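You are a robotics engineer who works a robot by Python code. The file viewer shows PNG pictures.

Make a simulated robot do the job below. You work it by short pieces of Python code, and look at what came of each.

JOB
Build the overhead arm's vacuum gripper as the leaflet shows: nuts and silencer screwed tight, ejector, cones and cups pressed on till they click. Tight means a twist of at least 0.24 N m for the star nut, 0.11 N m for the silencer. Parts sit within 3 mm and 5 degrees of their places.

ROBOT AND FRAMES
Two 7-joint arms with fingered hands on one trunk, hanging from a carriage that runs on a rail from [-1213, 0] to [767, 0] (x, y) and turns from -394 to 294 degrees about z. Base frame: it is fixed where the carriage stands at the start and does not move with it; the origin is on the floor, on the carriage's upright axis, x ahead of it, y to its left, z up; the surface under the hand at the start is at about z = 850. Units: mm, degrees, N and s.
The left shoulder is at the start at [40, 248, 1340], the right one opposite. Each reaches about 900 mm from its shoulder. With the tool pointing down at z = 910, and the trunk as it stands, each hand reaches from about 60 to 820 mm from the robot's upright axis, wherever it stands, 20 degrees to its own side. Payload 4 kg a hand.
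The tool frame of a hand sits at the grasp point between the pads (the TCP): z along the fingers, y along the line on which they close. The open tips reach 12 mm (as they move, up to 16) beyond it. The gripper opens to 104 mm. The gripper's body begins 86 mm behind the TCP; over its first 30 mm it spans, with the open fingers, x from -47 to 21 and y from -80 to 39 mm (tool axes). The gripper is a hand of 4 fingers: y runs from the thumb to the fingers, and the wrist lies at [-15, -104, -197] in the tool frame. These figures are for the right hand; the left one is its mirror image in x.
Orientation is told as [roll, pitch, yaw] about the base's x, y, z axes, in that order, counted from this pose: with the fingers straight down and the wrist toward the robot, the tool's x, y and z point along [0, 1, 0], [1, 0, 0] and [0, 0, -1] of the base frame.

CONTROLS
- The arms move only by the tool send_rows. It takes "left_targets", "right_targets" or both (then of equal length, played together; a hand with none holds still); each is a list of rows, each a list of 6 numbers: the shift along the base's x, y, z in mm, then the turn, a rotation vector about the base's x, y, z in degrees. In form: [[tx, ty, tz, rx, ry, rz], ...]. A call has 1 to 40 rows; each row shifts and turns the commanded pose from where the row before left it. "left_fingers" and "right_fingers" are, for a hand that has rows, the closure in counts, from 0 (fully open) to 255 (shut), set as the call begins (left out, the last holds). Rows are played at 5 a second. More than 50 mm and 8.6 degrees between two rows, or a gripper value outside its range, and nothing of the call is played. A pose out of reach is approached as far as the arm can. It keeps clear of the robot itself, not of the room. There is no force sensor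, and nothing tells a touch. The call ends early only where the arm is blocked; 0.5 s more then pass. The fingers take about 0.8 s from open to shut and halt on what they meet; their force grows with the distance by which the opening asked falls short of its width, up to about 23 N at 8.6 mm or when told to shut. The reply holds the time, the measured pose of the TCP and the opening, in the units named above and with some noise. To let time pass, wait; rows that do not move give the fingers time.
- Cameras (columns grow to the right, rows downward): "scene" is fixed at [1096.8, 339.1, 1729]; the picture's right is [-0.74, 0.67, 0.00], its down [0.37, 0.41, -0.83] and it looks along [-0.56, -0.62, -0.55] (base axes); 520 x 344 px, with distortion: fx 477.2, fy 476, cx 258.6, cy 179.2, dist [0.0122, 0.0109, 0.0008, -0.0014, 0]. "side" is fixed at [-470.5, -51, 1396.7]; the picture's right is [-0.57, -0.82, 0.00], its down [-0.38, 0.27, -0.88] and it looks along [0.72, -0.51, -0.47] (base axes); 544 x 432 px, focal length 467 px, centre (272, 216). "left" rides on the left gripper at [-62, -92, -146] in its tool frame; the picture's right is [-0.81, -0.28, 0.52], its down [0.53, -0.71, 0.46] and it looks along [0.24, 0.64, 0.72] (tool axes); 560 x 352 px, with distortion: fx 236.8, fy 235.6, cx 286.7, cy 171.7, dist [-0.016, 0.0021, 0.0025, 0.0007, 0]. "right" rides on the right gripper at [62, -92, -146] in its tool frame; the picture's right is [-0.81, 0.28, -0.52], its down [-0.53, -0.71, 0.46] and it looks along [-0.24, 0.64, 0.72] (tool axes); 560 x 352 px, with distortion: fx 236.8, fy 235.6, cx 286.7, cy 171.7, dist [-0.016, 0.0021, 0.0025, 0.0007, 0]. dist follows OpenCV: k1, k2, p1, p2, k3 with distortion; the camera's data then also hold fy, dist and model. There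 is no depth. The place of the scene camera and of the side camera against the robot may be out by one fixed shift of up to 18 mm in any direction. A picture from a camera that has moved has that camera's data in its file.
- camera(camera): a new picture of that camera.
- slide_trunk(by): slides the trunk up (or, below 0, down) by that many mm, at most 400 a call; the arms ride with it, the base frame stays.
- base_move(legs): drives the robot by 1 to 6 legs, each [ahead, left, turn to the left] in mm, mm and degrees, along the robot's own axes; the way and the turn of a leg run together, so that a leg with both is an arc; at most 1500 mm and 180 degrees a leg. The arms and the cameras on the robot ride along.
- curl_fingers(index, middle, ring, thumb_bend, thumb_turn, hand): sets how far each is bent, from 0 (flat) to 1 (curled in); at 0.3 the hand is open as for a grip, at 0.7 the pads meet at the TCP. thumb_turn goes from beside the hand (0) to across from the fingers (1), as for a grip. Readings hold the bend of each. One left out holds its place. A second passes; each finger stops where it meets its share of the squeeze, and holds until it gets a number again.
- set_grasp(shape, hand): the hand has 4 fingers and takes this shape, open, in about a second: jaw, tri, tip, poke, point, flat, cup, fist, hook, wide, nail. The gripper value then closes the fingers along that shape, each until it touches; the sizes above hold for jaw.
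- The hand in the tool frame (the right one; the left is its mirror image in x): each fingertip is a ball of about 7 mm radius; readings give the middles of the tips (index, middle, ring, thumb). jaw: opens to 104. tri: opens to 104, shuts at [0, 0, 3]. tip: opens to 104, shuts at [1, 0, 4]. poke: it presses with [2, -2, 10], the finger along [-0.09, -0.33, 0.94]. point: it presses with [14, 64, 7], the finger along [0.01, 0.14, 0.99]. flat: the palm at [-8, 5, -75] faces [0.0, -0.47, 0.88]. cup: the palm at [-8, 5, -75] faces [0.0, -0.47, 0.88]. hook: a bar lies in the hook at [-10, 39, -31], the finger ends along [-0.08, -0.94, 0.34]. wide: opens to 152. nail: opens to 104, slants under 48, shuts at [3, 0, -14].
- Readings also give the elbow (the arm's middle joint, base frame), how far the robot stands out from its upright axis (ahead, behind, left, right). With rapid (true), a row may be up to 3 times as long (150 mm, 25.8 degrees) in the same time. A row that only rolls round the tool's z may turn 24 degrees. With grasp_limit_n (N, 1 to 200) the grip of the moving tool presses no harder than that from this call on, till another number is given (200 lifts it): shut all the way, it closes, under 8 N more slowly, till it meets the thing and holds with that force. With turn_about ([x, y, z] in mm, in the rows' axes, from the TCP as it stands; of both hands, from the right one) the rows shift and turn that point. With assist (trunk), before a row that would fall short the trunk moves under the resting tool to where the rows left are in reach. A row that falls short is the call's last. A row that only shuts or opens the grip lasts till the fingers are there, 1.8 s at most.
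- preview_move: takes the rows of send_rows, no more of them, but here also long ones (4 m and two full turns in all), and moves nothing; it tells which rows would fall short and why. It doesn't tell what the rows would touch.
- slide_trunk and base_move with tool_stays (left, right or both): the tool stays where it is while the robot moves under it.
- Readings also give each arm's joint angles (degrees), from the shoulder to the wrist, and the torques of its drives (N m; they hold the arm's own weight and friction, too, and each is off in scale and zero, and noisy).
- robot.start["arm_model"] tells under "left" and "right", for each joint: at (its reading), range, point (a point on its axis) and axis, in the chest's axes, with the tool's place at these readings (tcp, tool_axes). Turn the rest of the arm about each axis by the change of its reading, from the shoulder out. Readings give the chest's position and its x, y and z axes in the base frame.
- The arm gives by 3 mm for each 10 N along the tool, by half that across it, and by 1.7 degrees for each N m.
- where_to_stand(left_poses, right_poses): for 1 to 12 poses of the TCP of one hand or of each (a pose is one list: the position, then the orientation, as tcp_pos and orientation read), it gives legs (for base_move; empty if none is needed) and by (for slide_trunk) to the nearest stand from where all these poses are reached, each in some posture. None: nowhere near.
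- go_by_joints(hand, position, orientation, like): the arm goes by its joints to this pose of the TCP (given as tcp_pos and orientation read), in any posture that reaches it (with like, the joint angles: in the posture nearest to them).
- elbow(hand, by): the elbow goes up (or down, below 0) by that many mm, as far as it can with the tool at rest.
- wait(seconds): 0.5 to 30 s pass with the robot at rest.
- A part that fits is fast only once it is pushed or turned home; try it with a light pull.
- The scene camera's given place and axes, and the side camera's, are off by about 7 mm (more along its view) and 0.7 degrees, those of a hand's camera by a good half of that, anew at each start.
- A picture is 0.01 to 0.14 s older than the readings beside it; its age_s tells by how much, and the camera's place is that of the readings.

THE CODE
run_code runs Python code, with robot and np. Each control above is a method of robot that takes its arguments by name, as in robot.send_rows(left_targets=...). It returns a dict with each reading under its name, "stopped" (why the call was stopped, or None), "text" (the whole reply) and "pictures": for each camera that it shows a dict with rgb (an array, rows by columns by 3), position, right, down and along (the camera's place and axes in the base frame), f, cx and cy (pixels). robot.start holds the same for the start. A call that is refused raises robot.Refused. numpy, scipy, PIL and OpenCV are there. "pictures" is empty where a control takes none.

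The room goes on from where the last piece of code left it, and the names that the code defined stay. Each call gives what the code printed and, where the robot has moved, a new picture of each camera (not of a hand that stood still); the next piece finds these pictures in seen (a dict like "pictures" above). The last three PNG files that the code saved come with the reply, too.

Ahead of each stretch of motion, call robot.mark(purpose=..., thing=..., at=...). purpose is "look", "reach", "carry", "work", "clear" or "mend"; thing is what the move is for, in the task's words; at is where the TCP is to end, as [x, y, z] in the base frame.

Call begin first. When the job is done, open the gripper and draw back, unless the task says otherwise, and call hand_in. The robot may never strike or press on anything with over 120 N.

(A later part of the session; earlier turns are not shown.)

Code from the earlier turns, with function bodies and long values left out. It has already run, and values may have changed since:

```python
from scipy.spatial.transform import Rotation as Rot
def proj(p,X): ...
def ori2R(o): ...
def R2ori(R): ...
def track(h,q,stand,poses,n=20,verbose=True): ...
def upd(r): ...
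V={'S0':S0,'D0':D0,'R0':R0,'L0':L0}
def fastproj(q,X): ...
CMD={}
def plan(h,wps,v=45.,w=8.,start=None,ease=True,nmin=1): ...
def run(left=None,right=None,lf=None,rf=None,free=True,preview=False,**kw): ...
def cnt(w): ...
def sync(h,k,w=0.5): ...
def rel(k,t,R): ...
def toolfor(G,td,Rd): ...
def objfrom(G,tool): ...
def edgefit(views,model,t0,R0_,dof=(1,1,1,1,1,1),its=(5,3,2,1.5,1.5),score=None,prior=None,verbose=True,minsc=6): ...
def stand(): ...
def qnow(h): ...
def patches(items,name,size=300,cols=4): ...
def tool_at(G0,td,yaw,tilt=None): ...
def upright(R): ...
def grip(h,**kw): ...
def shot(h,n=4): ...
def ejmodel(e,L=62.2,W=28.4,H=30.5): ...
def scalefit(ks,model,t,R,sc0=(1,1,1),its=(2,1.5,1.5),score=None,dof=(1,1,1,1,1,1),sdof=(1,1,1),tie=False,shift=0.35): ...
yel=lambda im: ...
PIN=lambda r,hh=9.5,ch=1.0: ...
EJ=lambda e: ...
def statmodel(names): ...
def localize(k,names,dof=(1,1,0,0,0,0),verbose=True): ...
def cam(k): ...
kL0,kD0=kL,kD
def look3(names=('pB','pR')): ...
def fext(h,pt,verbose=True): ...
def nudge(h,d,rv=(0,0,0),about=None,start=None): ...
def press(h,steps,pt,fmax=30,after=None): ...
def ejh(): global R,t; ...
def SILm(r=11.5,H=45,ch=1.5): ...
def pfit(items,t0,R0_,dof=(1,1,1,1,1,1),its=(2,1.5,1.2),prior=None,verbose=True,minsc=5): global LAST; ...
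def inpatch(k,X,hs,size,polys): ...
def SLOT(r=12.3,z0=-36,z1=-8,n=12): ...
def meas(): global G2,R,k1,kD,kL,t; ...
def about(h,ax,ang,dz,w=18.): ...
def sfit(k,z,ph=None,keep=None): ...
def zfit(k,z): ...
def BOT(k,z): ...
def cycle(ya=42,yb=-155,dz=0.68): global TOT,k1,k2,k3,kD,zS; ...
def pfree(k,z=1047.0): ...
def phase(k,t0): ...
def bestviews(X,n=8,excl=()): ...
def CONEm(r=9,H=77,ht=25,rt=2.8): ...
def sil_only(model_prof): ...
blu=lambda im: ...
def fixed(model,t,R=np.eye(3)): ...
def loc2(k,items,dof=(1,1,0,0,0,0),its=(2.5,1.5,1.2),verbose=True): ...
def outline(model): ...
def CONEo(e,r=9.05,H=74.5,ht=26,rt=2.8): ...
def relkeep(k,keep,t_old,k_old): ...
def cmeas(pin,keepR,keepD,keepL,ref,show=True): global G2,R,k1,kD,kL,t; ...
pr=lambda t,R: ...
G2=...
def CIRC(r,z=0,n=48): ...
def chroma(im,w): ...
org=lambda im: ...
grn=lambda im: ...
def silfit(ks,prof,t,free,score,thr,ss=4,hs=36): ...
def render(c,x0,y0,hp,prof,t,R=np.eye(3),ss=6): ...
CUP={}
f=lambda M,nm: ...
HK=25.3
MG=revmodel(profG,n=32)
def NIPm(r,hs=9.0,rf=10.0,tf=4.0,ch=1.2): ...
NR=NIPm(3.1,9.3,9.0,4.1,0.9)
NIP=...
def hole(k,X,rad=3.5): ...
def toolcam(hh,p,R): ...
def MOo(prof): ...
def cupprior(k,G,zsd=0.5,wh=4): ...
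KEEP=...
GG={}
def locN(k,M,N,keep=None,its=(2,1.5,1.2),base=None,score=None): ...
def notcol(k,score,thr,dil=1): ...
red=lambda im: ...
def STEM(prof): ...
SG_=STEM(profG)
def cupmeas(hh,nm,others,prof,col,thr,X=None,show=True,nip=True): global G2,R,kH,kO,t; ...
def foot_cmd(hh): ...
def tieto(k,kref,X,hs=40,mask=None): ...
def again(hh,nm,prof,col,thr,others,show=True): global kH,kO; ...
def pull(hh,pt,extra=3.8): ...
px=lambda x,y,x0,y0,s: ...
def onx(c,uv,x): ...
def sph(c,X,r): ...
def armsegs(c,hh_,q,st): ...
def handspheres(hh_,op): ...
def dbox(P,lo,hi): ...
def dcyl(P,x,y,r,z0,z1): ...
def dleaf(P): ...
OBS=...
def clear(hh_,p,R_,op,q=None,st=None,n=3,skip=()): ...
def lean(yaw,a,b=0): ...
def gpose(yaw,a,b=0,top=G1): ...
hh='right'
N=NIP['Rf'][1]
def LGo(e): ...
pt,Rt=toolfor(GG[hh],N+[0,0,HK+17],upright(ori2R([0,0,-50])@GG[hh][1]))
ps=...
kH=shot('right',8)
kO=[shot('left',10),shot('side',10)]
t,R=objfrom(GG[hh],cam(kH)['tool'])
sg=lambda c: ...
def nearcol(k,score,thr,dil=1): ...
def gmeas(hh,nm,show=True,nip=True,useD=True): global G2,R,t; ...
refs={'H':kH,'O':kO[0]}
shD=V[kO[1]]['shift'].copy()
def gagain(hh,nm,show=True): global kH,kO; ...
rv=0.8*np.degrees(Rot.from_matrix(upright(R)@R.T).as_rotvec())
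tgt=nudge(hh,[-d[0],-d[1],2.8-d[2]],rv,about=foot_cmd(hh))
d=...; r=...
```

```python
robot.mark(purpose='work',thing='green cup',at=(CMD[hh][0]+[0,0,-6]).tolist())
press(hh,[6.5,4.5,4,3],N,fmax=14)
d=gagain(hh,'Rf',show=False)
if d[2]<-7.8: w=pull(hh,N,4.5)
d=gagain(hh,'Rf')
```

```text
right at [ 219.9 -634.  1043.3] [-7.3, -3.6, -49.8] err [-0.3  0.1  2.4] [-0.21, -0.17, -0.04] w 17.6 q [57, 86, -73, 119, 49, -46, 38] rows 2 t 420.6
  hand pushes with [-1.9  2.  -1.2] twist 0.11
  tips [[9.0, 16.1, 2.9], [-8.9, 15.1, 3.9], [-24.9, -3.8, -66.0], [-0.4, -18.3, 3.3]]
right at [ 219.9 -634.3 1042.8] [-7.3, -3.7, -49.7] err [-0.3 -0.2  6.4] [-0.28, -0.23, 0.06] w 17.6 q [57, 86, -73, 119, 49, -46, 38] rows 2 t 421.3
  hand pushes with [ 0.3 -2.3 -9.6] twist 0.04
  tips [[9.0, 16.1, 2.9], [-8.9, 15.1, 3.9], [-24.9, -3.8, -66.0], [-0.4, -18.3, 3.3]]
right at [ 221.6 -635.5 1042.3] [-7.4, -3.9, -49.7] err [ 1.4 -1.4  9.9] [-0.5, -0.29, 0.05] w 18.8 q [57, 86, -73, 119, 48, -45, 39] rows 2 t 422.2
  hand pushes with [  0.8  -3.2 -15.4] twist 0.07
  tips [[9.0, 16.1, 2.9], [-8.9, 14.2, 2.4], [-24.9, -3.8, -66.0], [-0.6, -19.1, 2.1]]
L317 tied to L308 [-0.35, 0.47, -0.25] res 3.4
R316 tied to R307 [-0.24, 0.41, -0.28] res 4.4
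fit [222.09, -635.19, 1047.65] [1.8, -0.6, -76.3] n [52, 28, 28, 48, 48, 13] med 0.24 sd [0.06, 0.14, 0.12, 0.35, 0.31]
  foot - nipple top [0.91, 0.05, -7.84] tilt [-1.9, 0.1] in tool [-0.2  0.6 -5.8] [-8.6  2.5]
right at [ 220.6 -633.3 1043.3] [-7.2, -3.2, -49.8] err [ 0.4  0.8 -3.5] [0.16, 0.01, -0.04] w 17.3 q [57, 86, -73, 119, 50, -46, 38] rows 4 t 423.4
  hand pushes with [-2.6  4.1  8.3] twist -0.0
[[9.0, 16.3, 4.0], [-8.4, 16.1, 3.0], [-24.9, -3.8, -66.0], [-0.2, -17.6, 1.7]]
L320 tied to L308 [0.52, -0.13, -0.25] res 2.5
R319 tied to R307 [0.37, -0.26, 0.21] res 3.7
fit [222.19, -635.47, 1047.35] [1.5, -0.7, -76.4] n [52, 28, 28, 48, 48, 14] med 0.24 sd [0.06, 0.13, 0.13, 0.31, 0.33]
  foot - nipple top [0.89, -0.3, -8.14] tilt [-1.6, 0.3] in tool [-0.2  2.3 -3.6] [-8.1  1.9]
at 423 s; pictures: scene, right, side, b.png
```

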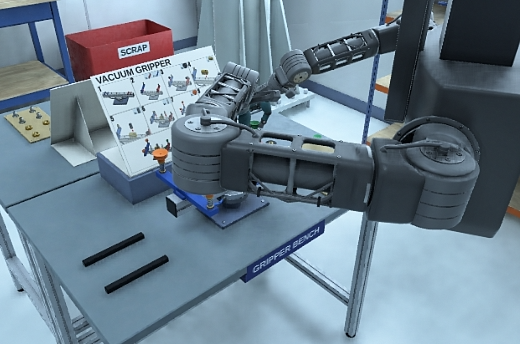

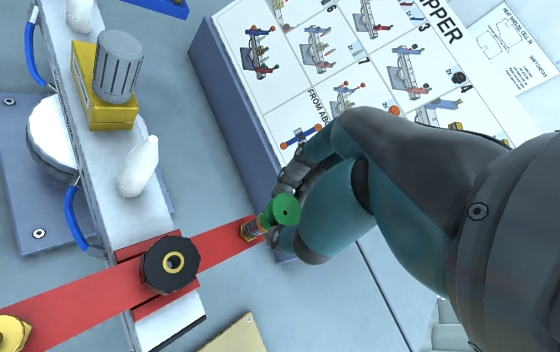

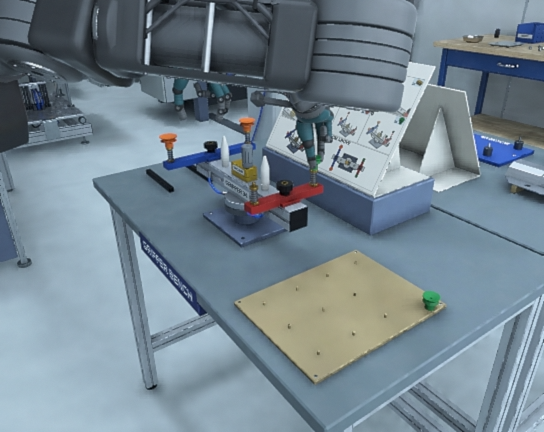

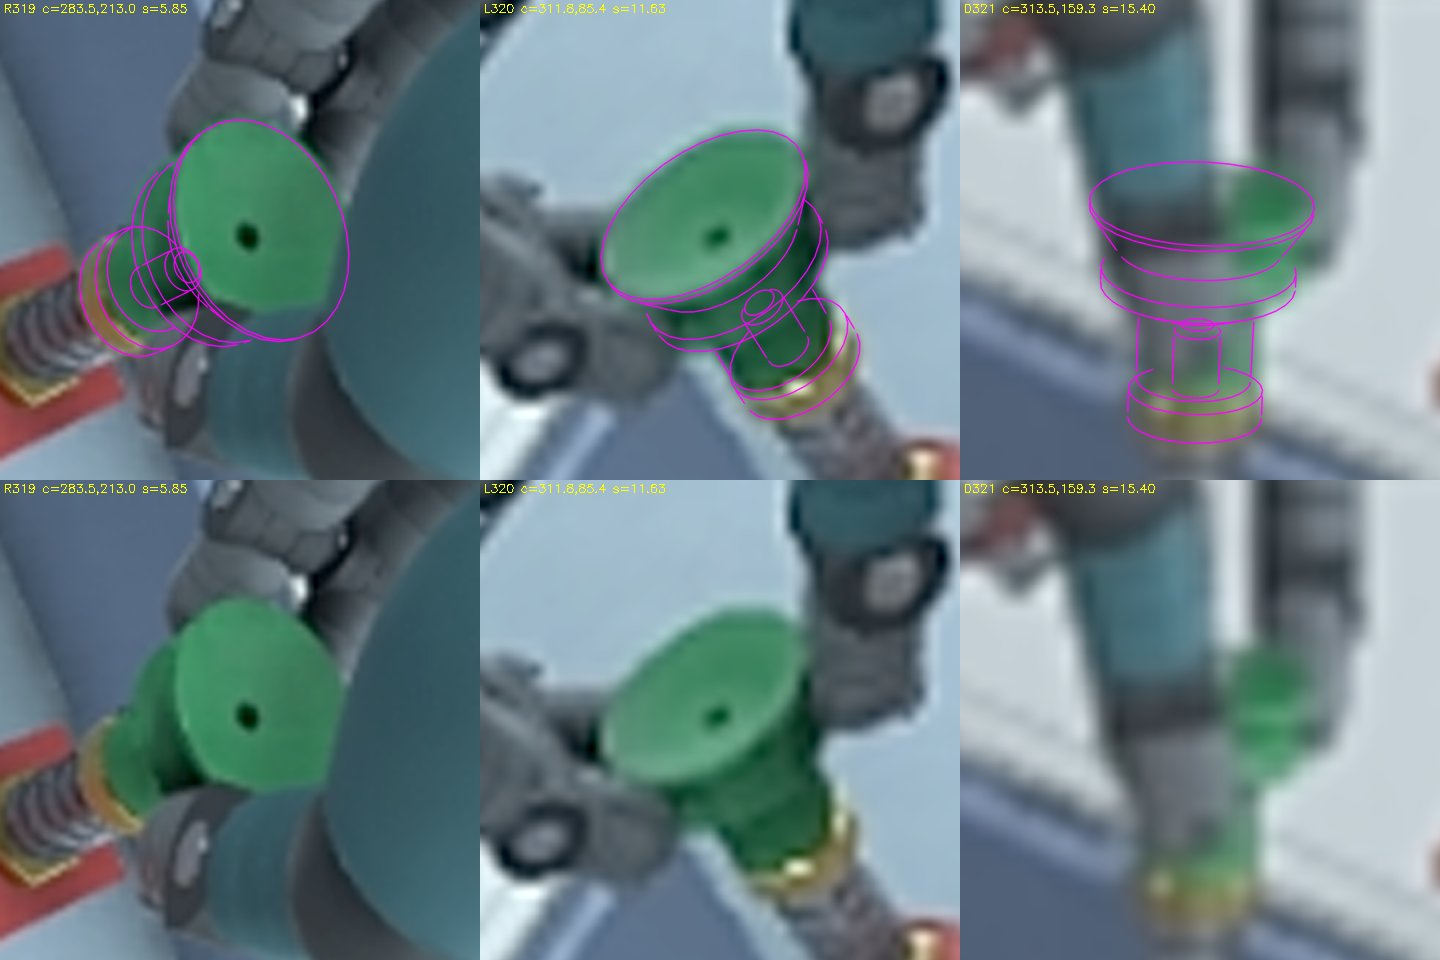

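```python
OBS['Rf']=lambda P:dcyl(P,222,-635,15,984,1048)
G2c=CUP['G2']; N=NIP['Rn'][1]
for yp,yn in ((-75,-35),(-100,-35),(-120,-35),(-100,-45)):
    print(yp,yn); track('right',qnow('right'),stand(),[([215,-635,1090],[-5,-2,-52]),([40,-640,1040],[0,0,(yp-50)/2]),(G2c+[0,0,40],[0,0,yp]),(G2c-[0,0,3.5],[0,0,yp]),([-40,-620,1020],[0,0,yp+15]),([150,-520,1100],[0,0,yn-10]),(N+[0,0,38],[0,0,yn]),(N+[0,0,3],[0,0,yn])])
```

```text
-75 -35
[215, -635, 1090] [ -5.  -2. -52.] err 0.0 [ 34.  87. -41. 120.  59. -53.  33.] elbow [-150.1 -360.9 1319.6]
[40, -640, 1040] [  0.   0. -63.] err 0.0 [ 29. 110. -59. 113.  81. -22.  22.] elbow [-177.1 -297.5 1422.6]
[ -91.  -645.6  923.9] [  0.   0. -75.] err 0.0 [ 14. 104. -67.  94.  64.  -2.  44.] elbow [-169.8 -325.2 1391.6]
[ -91.  -645.6  880.4] [  0.   0. -75.] err 0.0 [ 26.  97. -78.  89.  42.  -2.  62.] elbow [-172.6 -328.6 1350.6]
[-40, -620, 1020] [  0.   0. -60.] err 0.0 [ -1. 124. -55. 108.  41.  10.  69.] elbow [-127.3 -323.4 1497.1]
[150, -520, 1100] [  0.   0. -45.] err 0.0 [  5. 137. -38. 138.  57.  -4.  58.] elbow [ -93.4 -287.2 1562.8]
[ 222.  -486.  1068.2] [  0.   0. -35.] err 0.0 [ 29. 105. -49. 141.  64. -34.  31.] elbow [-174.  -314.8 1400.1]
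[ 222.  -486.  1033.2] [  0.   0. -35.] err 0.0 [ 23. 102. -49. 138.  54. -32.  36.] elbow [-169.3 -327.9 1385.3]
-100 -35
[215, -635, 1090] [ -5.  -2. -52.] err 0.0 [ 34.  87. -41. 120.  59. -53.  33.] elbow [-150.1 -360.9 1319.6]
[40, -640, 1040] [  0.   0. -75.] err 0.0 [ 29. 110. -58. 116.  60. -28.  53.] elbow [-176.8 -298.6 1421.9]
[ -91.  -645.6  923.9] [   0.    0. -100.] err 0.0 [ 26. 103. -74. 101.  31. -25.  94.] elbow [-176.4 -317.2 1379.9]
[ -91.  -645.6  880.4] [   0.    0. -100.] err 0.0 [ 18.  97. -70.  96.  23. -24. 103.] elbow [-169.6 -333.5 1351.6]
[-40, -620, 1020] [  0.   0. -85.] err 0.0 [ 28. 117. -68. 116.  50. -21.  70.] elbow [-176.9 -276.9 1449.7]
[150, -520, 1100] [  0.   0. -45.] err 0.0 [ 40. 117. -58. 138.  78. -29.  23.] elbow [-185.9 -257.8 1444.4]
[ 222.  -486.  1068.2] [  0.   0. -35.] err 0.0 [ 32. 104. -52. 141.  64. -35.  30.] elbow [-175.5 -313.8 1395.8]
[ 222.  -486.  1033.2] [  0.   0. -35.] err 0.0 [ 23. 102. -49. 138.  54. -32.  36.] elbow [-169.4 -327.8 1385.1]
-120 -35
[215, -635, 1090] [ -5.  -2. -52.] err 0.0 [ 34.  87. -41. 120.  59. -53.  33.] elbow [-150.1 -360.9 1319.6]
[40, -640, 1040] [  0.   0. -85.] err 0.0 [ 30. 109. -57. 118.  52. -37.  68.] elbow [-177.2 -301.6 1415.2]
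[ -91.  -645.6  923.9] [   0.    0. -120.] err 0.0 [ 23. 100. -67. 103.  36. -42. 106.] elbow [-172.2 -327.  1368.7]
[ -91.  -645.6  880.4] [   0.    0. -120.] err 0.0 [ 14.  94. -62.  97.  31. -41. 111.] elbow [-165.6 -340.1 1339.3]
[-40, -620, 1020] [   0.    0. -105.] err 0.0 [ 32. 113. -68. 119.  44. -40.  90.] elbow [-182.  -280.8 1430.9]
[150, -520, 1100] [  0.   0. -45.] err 0.0 [ 39. 117. -57. 138.  78. -29.  23.] elbow [-185.  -258.2 1446.6]
[ 222.  -486.  1068.2] [  0.   0. -35.] err 0.0 [ 32. 104. -52. 141.  64. -35.  30.] elbow [-175.4 -313.8 1395.8]
[ 222.  -486.  1033.2] [  0.   0. -35.] err 0.0 [ 23. 102. -49. 138.  54. -32.  36.] elbow [-169.4 -327.8 1385.1]
-100 -45
[215, -635, 1090] [ -5.  -2. -52.] err 0.0 [ 34.  87. -41. 120.  59. -53.  33.] elbow [-150.1 -360.9 1319.6]
[40, -640, 1040] [  0.   0. -75.] err 0.0 [ 29. 110. -58. 116.  60. -28.  53.] elbow [-176.8 -298.6 1421.9]
[ -91.  -645.6  923.9] [   0.    0. -100.] err 0.0 [ 26. 103. -74. 101.  31. -25.  94.] elbow [-176.4 -317.2 1379.9]
[ -91.  -645.6  880.4] [   0.    0. -100.] err 0.0 [ 18.  97. -70.  96.  23. -24. 103.] elbow [-169.6 -333.5 1351.6]
[-40, -620, 1020] [  0.   0. -85.] err 0.0 [ 28. 117. -68. 116.  50. -21.  70.] elbow [-176.9 -276.9 1449.7]
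[150, -520, 1100] [  0.   0. -55.] err 0.0 [ 41. 116. -58. 141.  65. -35.  44.] elbow [-187.  -258.9 1440.4]
[ 222.  -486.  1068.2] [  0.   0. -45.] err 6.3 [ 30. 103. -50. 142.  55. -40.  47.] elbow [-173.5 -319.2 1390.8]
[ 222.  -486.  1033.2] [  0.   0. -45.] err 5.8 [ 23. 100. -49. 141.  43. -39.  54.] elbow [-168.8 -330.3 1379.1]
at 423 s; pictures: none, as the robot has not moved
```

```python
p,Rc=CMD[hh]; p0=p+[0,0,-3.2]
robot.mark(purpose='clear',thing='green cup',at=[214,-636,1086])
ps=[(p0,Rc),(p0,Rc),(p0+[0,-0.3,8],Rc)]; ps+=plan(hh,[([220,-635,1070],[-6,-2.5,-51]),([212,-636,1086],[-5,-2,-53])],v=22,start=ps[-1])
run(right=ps,rf=cnt(47))
kR=shot('right',6); kL=shot('left',8); kD=shot('side',10); kCup3=(kR,kL,kD); Nf=NIP['Rf'][1]
patches([(k,Nf+[0,0,0],36,[]) for k in (kR,kL,kD)],'a.png',size=420,cols=3)
GO=np.array([0.0,-0.3,-3.4]); pg,Rg=tool_at(GO,G2c,-100)
robot.mark(purpose='reach',thing='green cup',at=pg.tolist())
r=run(right=plan(hh,[([150,-640,1086],[-3,-1,-62]),([10,-645,1020],[0,0,-84]),(pg+[6,0,78],Rg),(pg+[0,0,38],Rg)],v=42))
kR=shot('right',6); kD=shot('side',8); V[kD]['shift']=V[kD0]['shift']
tR,_=edgefit([cam(kR)],CIRC(14.9),G2c,np.eye(3),dof=(1,1,0,0,0,0),its=(4,2,1.5)); print(rel(kR,tR,np.eye(3))[0])
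patches([(k,tR-[0,0,5],50,(lambda c:[tR+pl for pl in MG(c['position']-tR)])) for k in (kR,kD)],'b.png',size=480,cols=2)
```

```text
right at [ 212.3 -637.1 1086.8] [-5.1, -2.0, -52.9] err [ 0.3 -1.1  0.8] [-0.06, 0.08, 0.1] w 48.1 q [60, 88, -69, 120, 59, -51, 35] rows 7 t 425.2
right at [ -91.1 -645.9  917.3] [0.1, -0.2, -100.0] err [-0.   0.  -1.2] [-0.21, -0.06, 0.0] w 48.1 q [57, 102, -99, 100, 35, -28, 84] rows 11 t 427.7
fit [-92.29, -645.93, 883.88] [0.0, 0.0, 0.0] n 47 med 0.08 sd [0.07, 0.07]
[-0.6  0.  34. ]
at 428 s; pictures: scene, right, side, a.png, b.png
```

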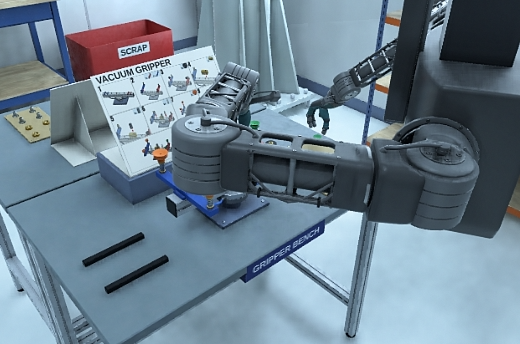

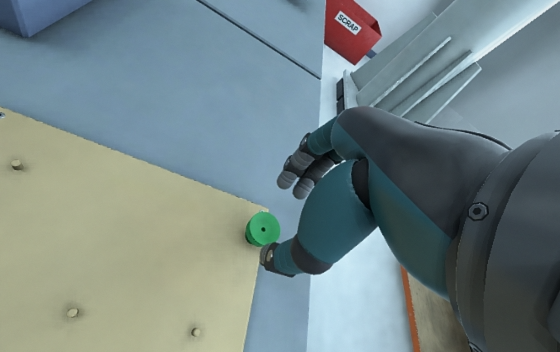

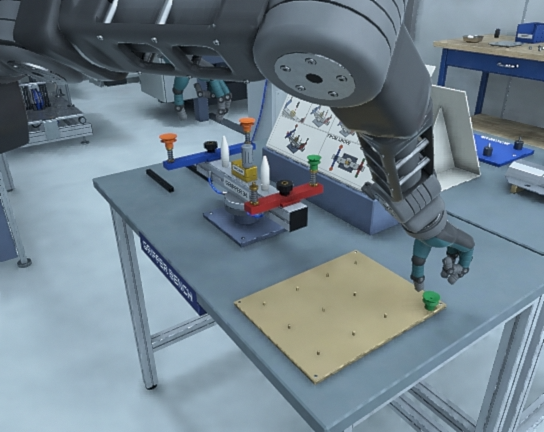

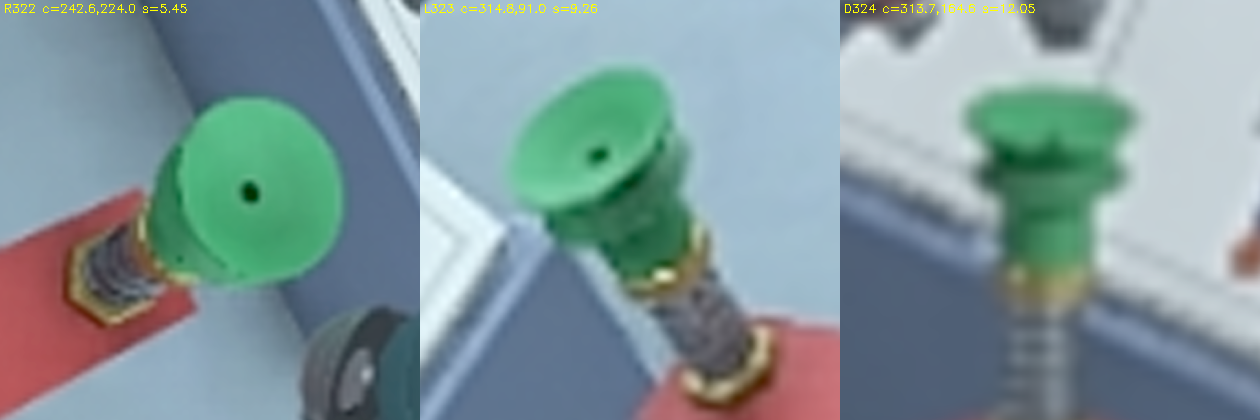

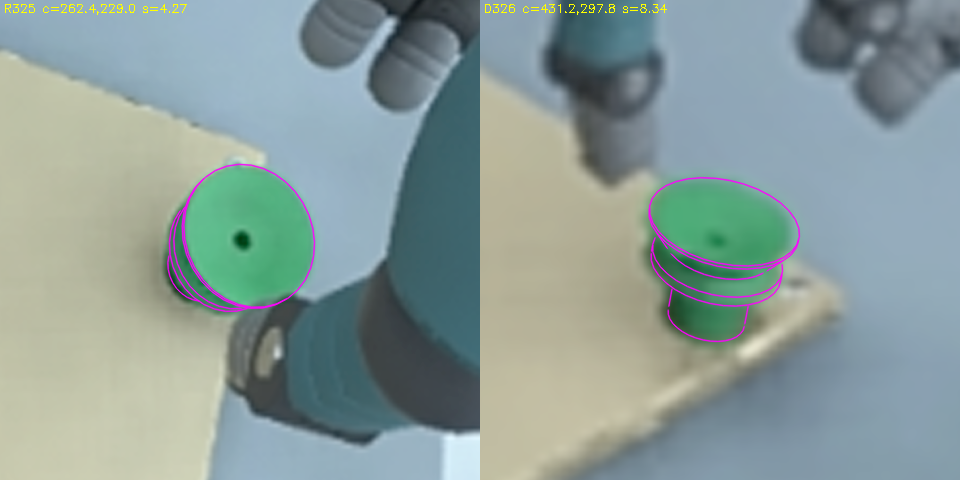

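```python
sync(hh,kR,0.7); GO=np.array([0.0,0.3,-3.6]); pg,Rg=tool_at(GO,tR,-100)
robot.mark(purpose='reach',thing='green cup',at=pg.tolist())
r=run(right=plan(hh,[(pg+[0,0,18],Rg),(pg,Rg)],v=14))
kR2=shot('right',4)
tR2,_=edgefit([cam(kR2)],CIRC(14.9),tR,np.eye(3),dof=(1,1,0,0,0,0),its=(3,2,1.5)); gR=rel(kR2,tR2,np.eye(3))[0]; print(gR)
if np.linalg.norm(gR[:2]-GO[:2])<1.9 and abs(gR[2]-GO[2])<1.4:
    r=grip('right'); print(r['right_fingertips'])
kR3=shot('right',6); kD=shot('side',8); V[kD]['shift']=V[kD0]['shift']
patches([(k,tR2-[0,0,5],40,(lambda c:[tR2+pl for pl in MG(c['position']-tR2)])) for k in [kR2,kR3,kD]]+[(k,tR2-[0,0,5],40,[]) for k in [kR2,kR3,kD]],'b.png',size=400,cols=3)
```

```text
right at [ -92.2 -647.1  881.9] [0.1, 0.1, -100.1] err [ 0.  -1.5  1.6] [0.08, -0.12, -0.1] w 48.1 q [56, 97, -103, 96, 28, -26, 92] rows 5 t 429.2
fit [-92.04, -646.44, 883.88] [0.0, 0.0, 0.0] n 45 med 0.11 sd [0.08, 0.07]
[ 0.7 -0.4 -2.6]
right at [ -92.1 -647.2  882.1] [0.1, 0.1, -100.1] err [ 0.1 -1.6  1.8] [0.08, -0.12, -0.1] w 22.6 q [56, 97, -103, 96, 28, -26, 92] rows 1 t 430.7
[[9.2, 15.8, 5.0], [-7.9, 16.7, 3.8], [-24.9, -7.3, -55.6], [0.2, -24.3, 3.1]]
at 431 s; pictures: scene, right, side, b.png
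```

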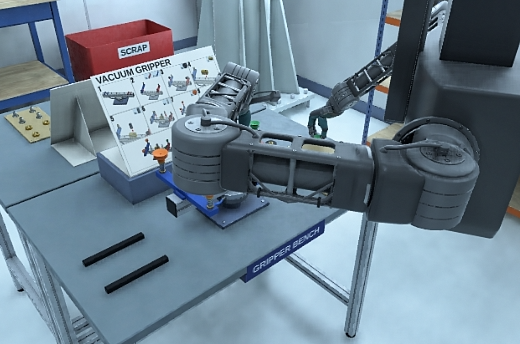

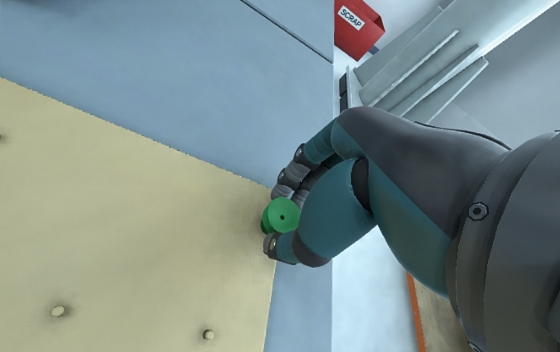

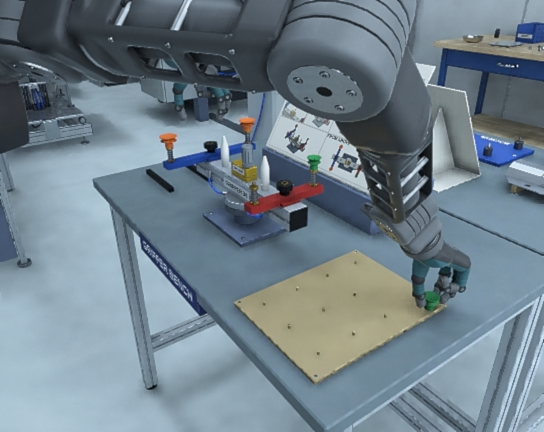

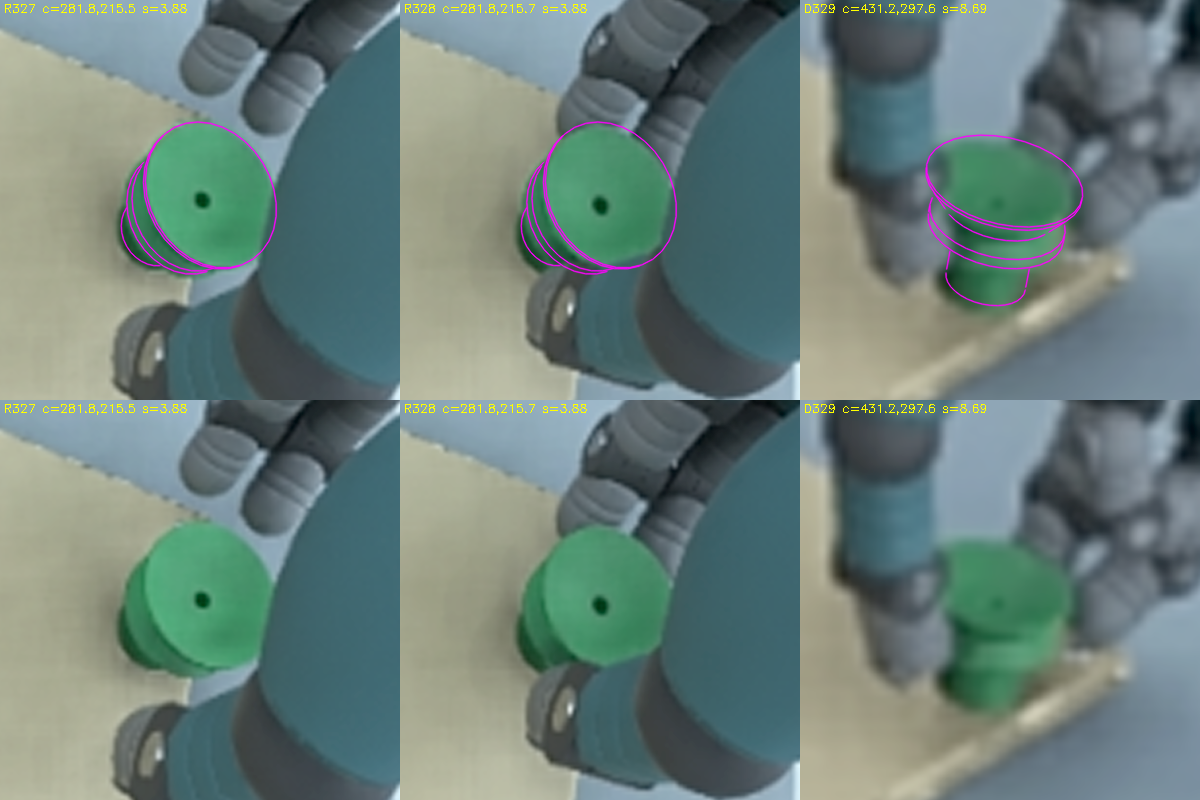

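```python
r=upd(robot.wait(seconds=0.7)); print(r['right_fingertips'],r['right_grip_width'],r['right_bend'])
kR3=shot('right',6); kD=shot('side',8); V[kD]['shift']=V[kD0]['shift']
patches([(k,tR2-[0,0,5],34,[]) for k in ['R328',kR3,kD]],'b.png',size=480,cols=3)
```

```text
[[9.4, 16.0, 5.1], [-9.6, 15.2, 3.5], [-25.5, -6.8, -62.0], [0.0, -19.5, 3.1]] 21.1 [0.63, 0.64, 0.99, 0.61, 1.0]
at 431 s; pictures: scene, side, b.png
```

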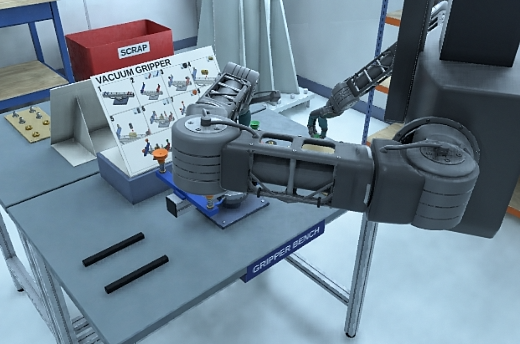

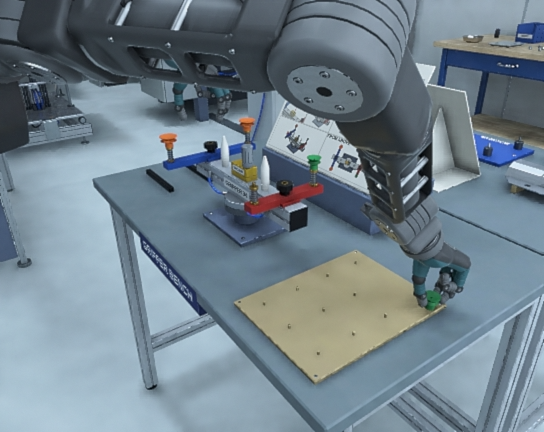

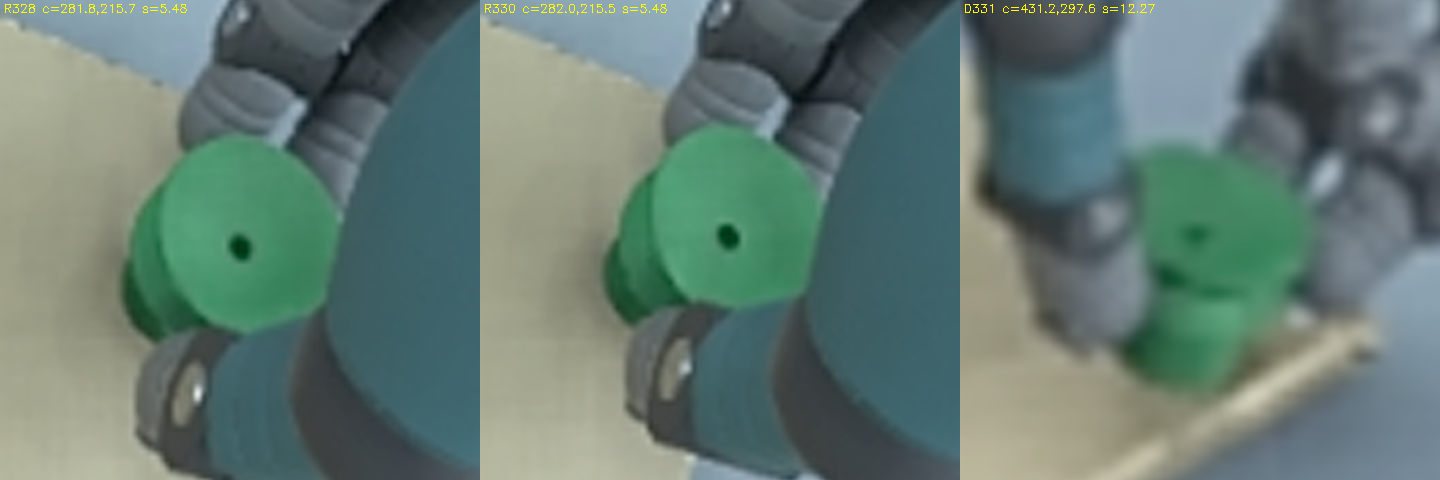

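```python
KEEP['right']=inpatch(kR3,tR2-[0,0,5],34,480,[[(100,100),(335,100),(335,290),(200,295),(165,300),(145,325),(100,325)]])
G=rel(kR3,tR2+[0,-0.7,0],np.eye(3))
t,R=pfit([(kR3,LGo,'edge',KEEP[hh],None)],*objfrom(G,cam(kR3)['tool']),dof=(1,1,1,1,1,0),prior=cupprior(kR3,G),its=(2.5,1.5,1.2)); GG[hh]=rel(kR3,t,R); print(GG[hh][0],np.degrees(GG[hh][1][:2,2]))
pt,Rt=toolfor(GG[hh],N+[0,0,HK+17],upright(ori2R([0,0,-28])@GG[hh][1])); print(pt,R2ori(Rt))
sync(hh,kR3,0.5); p,Rc=CMD[hh]
ps=plan(hh,[(p+[2,0,35],Rc),([-40,-635,1005],[0,0,-82]),([100,-585,1090],[0,0,-50]),([195,-512,1098],[0,0,-31]),(pt+[-2,-2,16],Rt),(pt,Rt)],v=40)
print(min(clear(hh,p_,R_,20)[0] for p_,R_ in ps))
r=run(right=ps,preview=True)
if 'every row is in reach' in r['text'] and np.abs(np.degrees(GG[hh][1][:2,2])).max()<8:
    robot.mark(purpose='carry',thing='green cup',at=pt.tolist())
    r=run(right=ps); print(r['right_fingertips']); fext(hh,N)
    kH=shot('right',8); kO=[shot('left',10),shot('side',10)]
    d=gmeas(hh,'Rn',useD=0)
```

```text
fit [-92.49, -646.68, 884.53] [-0.2, -4.6, 0.0] n [58] med 0.16 sd [0.16, 0.21, 0.36, 0.61, 0.27]
[ 0.2 -0.1 -3.3] [-4.5  0.4]
[ 221.9 -486.5 1069.2] [ -4.5  -0.4 -28. ]
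(28, 'Rn', 'tip')
every row is in reach
right fingertips at the last pose, as now bent (base frame): [[241.0, -486.0, 1066.0], [232.0, -502.0, 1066.0], [207.0, -500.0, 1133.0], [205.0, -477.0, 1066.0]]
right at [ 222.9 -485.  1071.9] [-4.6, -0.5, -28.1] err [1.  1.5 2.7] [-0.12, -0.0, -0.12] w 18.8 q [50, 102, -68, 141, 64, -38, 20] rows 14 t 434.7
[[9.4, 16.0, 5.1], [-7.8, 15.6, 3.3], [-24.9, -4.2, -66.1], [0.0, -19.5, 3.1]]
  hand pushes with [-0.7  0.7  2.3] twist 0.09
R332 shift [0.1, 1.1, -0.63] n 109
L333 shift [-0.3, 0.75, -0.14] n 123
D334 shift [0.66, 0.1, -0.32] n 110
fit [223.6, -484.24, 1072.96] [0.8, 2.3, 72.1] n [61, 20, 20, 47, 47] med 0.22 sd [0.06, 0.06, 0.08, 0.2, 0.32]
  foot - nipple top [0.95, 0.91, 17.48] tilt [1.5, 1.9] in tool [ 0.5  0.8 -1.9] [-2.1  0.9]
at 435 s; pictures: scene, right, side, b.png
```

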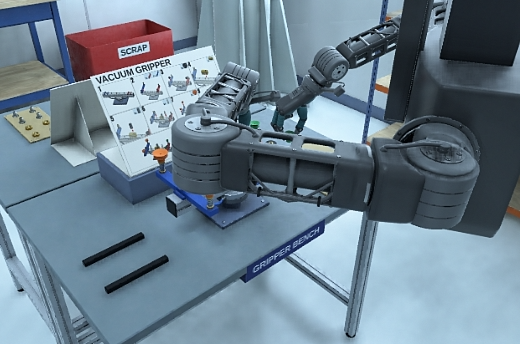

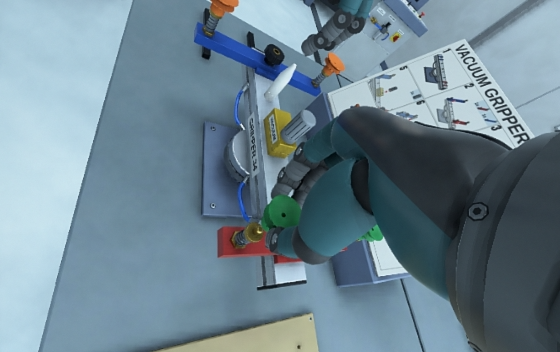

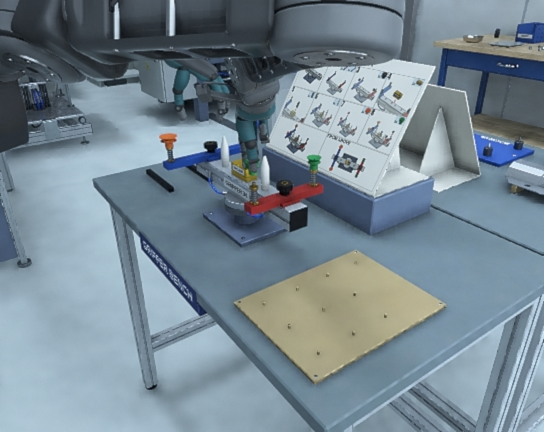

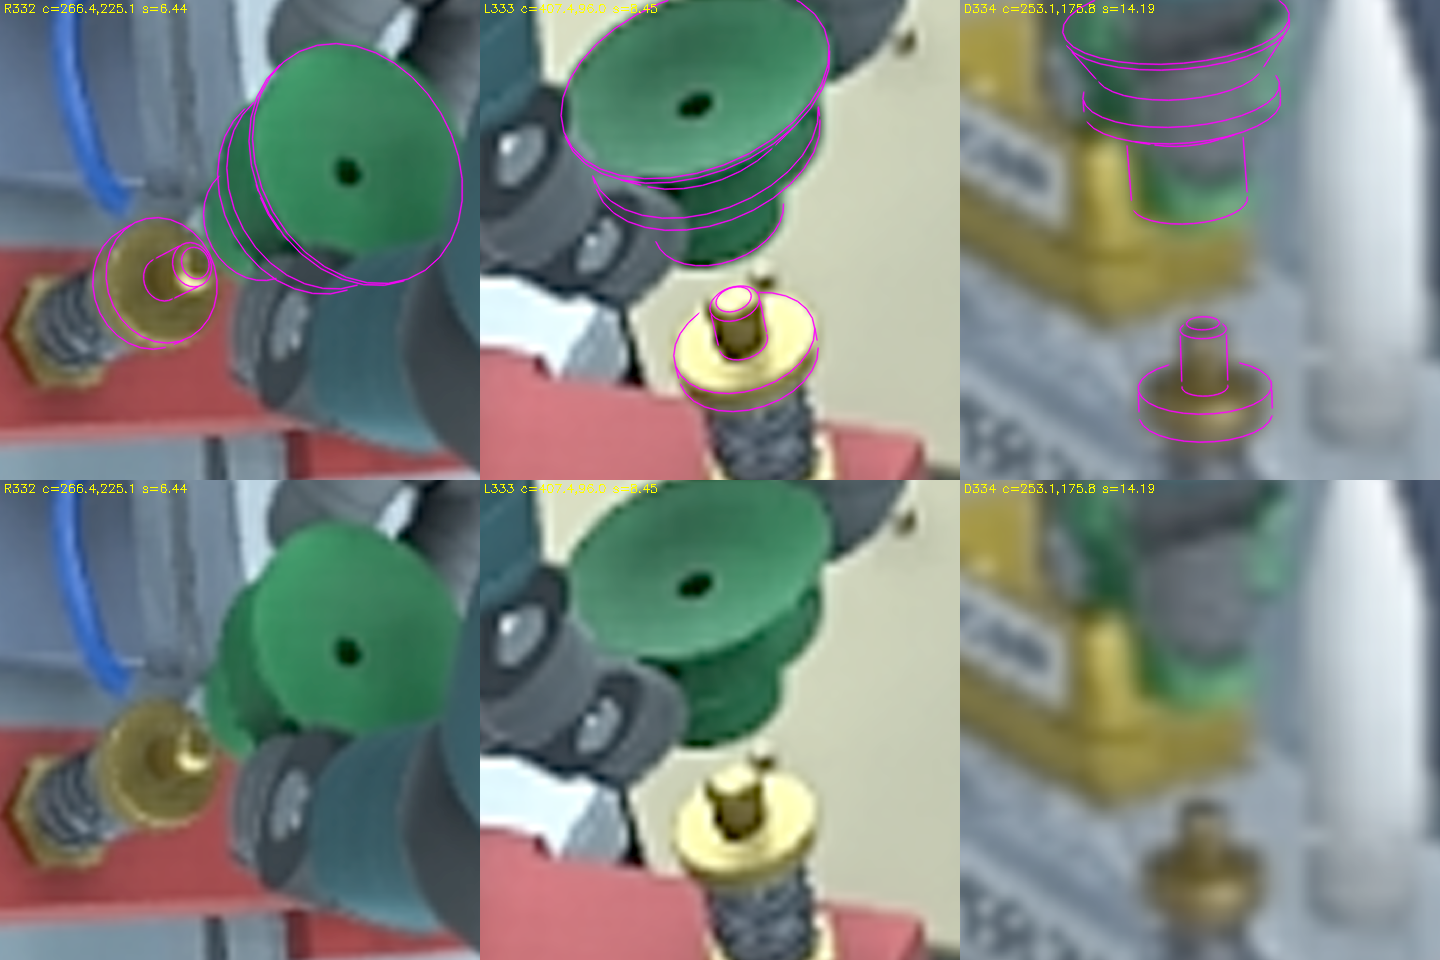

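```python
GG[hh]=G2; d=gmeas(hh,'Rn',nip=False,useD=2,show=False); GG[hh]=G2
refs={'H':kH,'O':kO[0]}; shD=V[kO[1]]['shift'].copy()
def gagain(hh,nm,show=True):
    global kH,kO
    kH=shot(hh,6); kO=[shot('left',10),shot('side',10)]; M,N=NIP[nm]
    V[kO[1]]['shift']=shD.copy(); tieto(kO[0],refs['O'],N-[0,0,30],hs=15); tieto(kH,refs['H'],N-[0,0,38],hs=13)
    return gmeas(hh,nm,show=show,nip=False,useD=2)
rv=0.8*np.degrees(Rot.from_matrix(upright(R)@R.T).as_rotvec())
tgt=nudge(hh,[-d[0],-d[1],3.8-d[2]],rv,about=foot_cmd(hh))
robot.mark(purpose='carry',thing='green cup',at=(tgt[0]+[0,0,-12]).tolist())
r=run(right=plan(hh,[tgt],v=5,w=1.5,nmin=3)); fext(hh,N)
d=gagain(hh,'Rn'); GG[hh]=G2
```

```text
fit [223.59, -484.27, 1072.92] [0.8, 2.3, 72.1] n [61, 20, 20, 47, 47, 27] med 0.24 sd [0.06, 0.06, 0.08, 0.2, 0.31]
  foot - nipple top [0.92, 0.88, 17.44] tilt [1.5, 1.9] in tool [ 0.5  0.8 -1.8] [-2.1  0.9]
right at [ 221.9 -488.1 1057.6] [-2.8, -0.4, -28.1] err [ 1.5 -0.1  2. ] [-0.02, 0.45, -0.1] w 18.8 q [49, 101, -69, 139, 66, -36, 18] rows 5 t 436.2
  hand pushes with [-0.5  0.7  1.4] twist 0.02
L336 tied to L333 [-0.27, 0.71, -0.14] res 2.7
R335 tied to R332 [-0.44, 1.16, -0.79] res 4.0
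fit [220.99, -485.92, 1059.26] [0.7, 0.7, 72.1] n [61, 20, 20, 45, 45, 31] med 0.25 sd [0.06, 0.07, 0.09, 0.22, 0.29]
  foot - nipple top [-1.39, -0.1, 3.76] tilt [0.8, 0.4] in tool [ 0.8  0.2 -3. ] [-1.9  1. ]
at 436 s; pictures: scene, right, side, b.png
```

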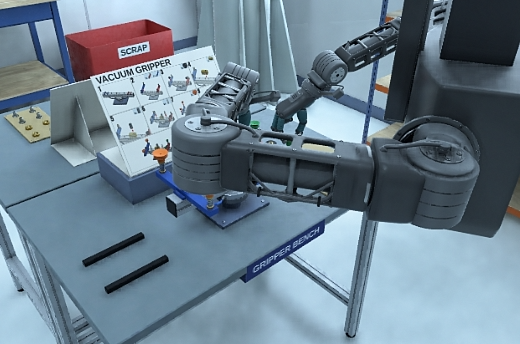

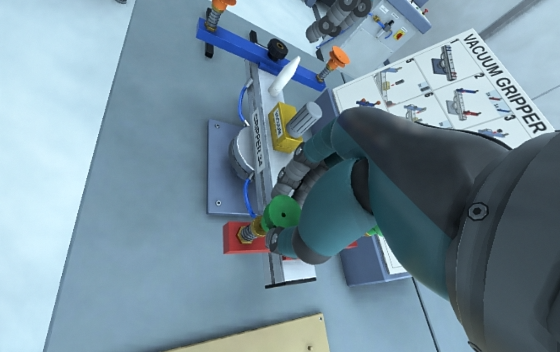

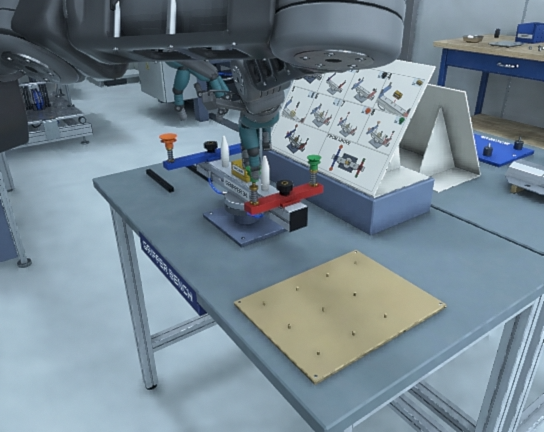

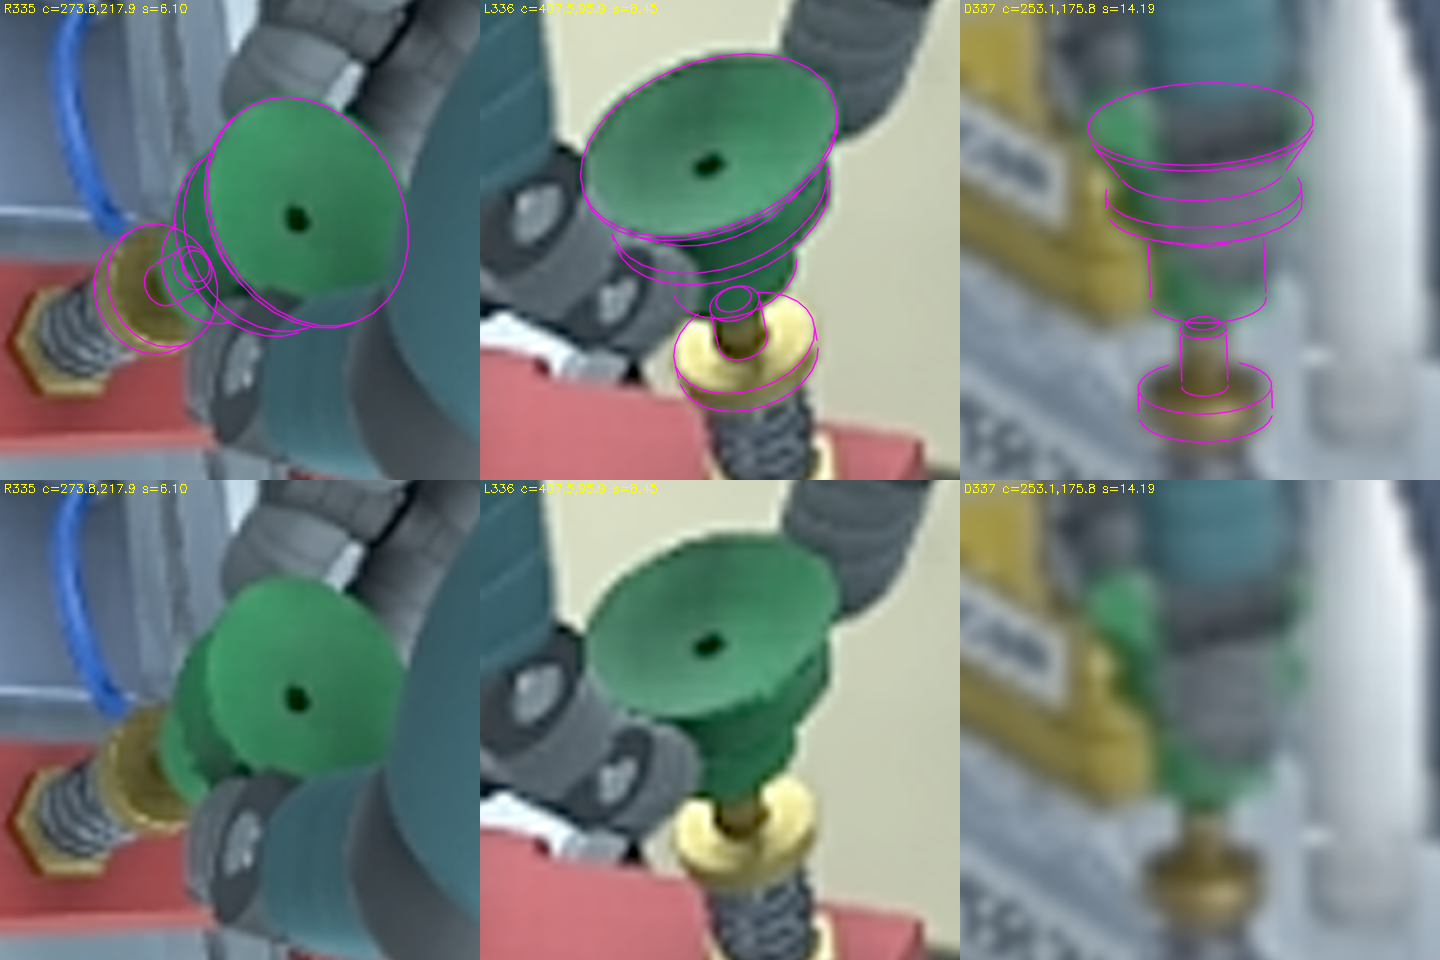

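```python
p,Rc=CMD[hh]; dd=np.r_[-d[:2]*0.95,0]; dz=-3.7-d[2]
r=run(right=[(p+dd+[0,0,z],Rc) for z in (-0.8,dz/2,dz)]); w=fext(hh,N); print(r['right_fingertips'])
d=gagain(hh,'Rn')
```

```text
right at [ 222.3 -488.2 1048.4] [-2.8, -0.5, -27.9] err [ 0.5 -0.3  0.3] [-0.07, 0.36, 0.1] w 19.4 q [48, 100, -70, 139, 63, -35, 19] rows 3 t 437.1
  hand pushes with [-0.   0.   0.7] twist -0.03
[[9.4, 16.0, 5.1], [-7.8, 15.6, 3.3], [-24.9, -4.2, -66.1], [1.4, -19.6, 3.6]]
L339 tied to L333 [-0.35, 0.83, -0.14] res 2.5
R338 tied to R332 [-0.33, 0.61, -0.48] res 4.3
fit [222.26, -485.36, 1051.17] [0.4, -0.2, 72.3] n [59, 21, 21, 47, 47, 30] med 0.27 sd [0.06, 0.07, 0.08, 0.24, 0.36]
  foot - nipple top [0.1, 0.76, -4.32] tilt [0.4, -0.3] in tool [ 0.9 -0.1 -3.4] [-2.8  0.9]
at 437 s; pictures: scene, right, side, b.png
```

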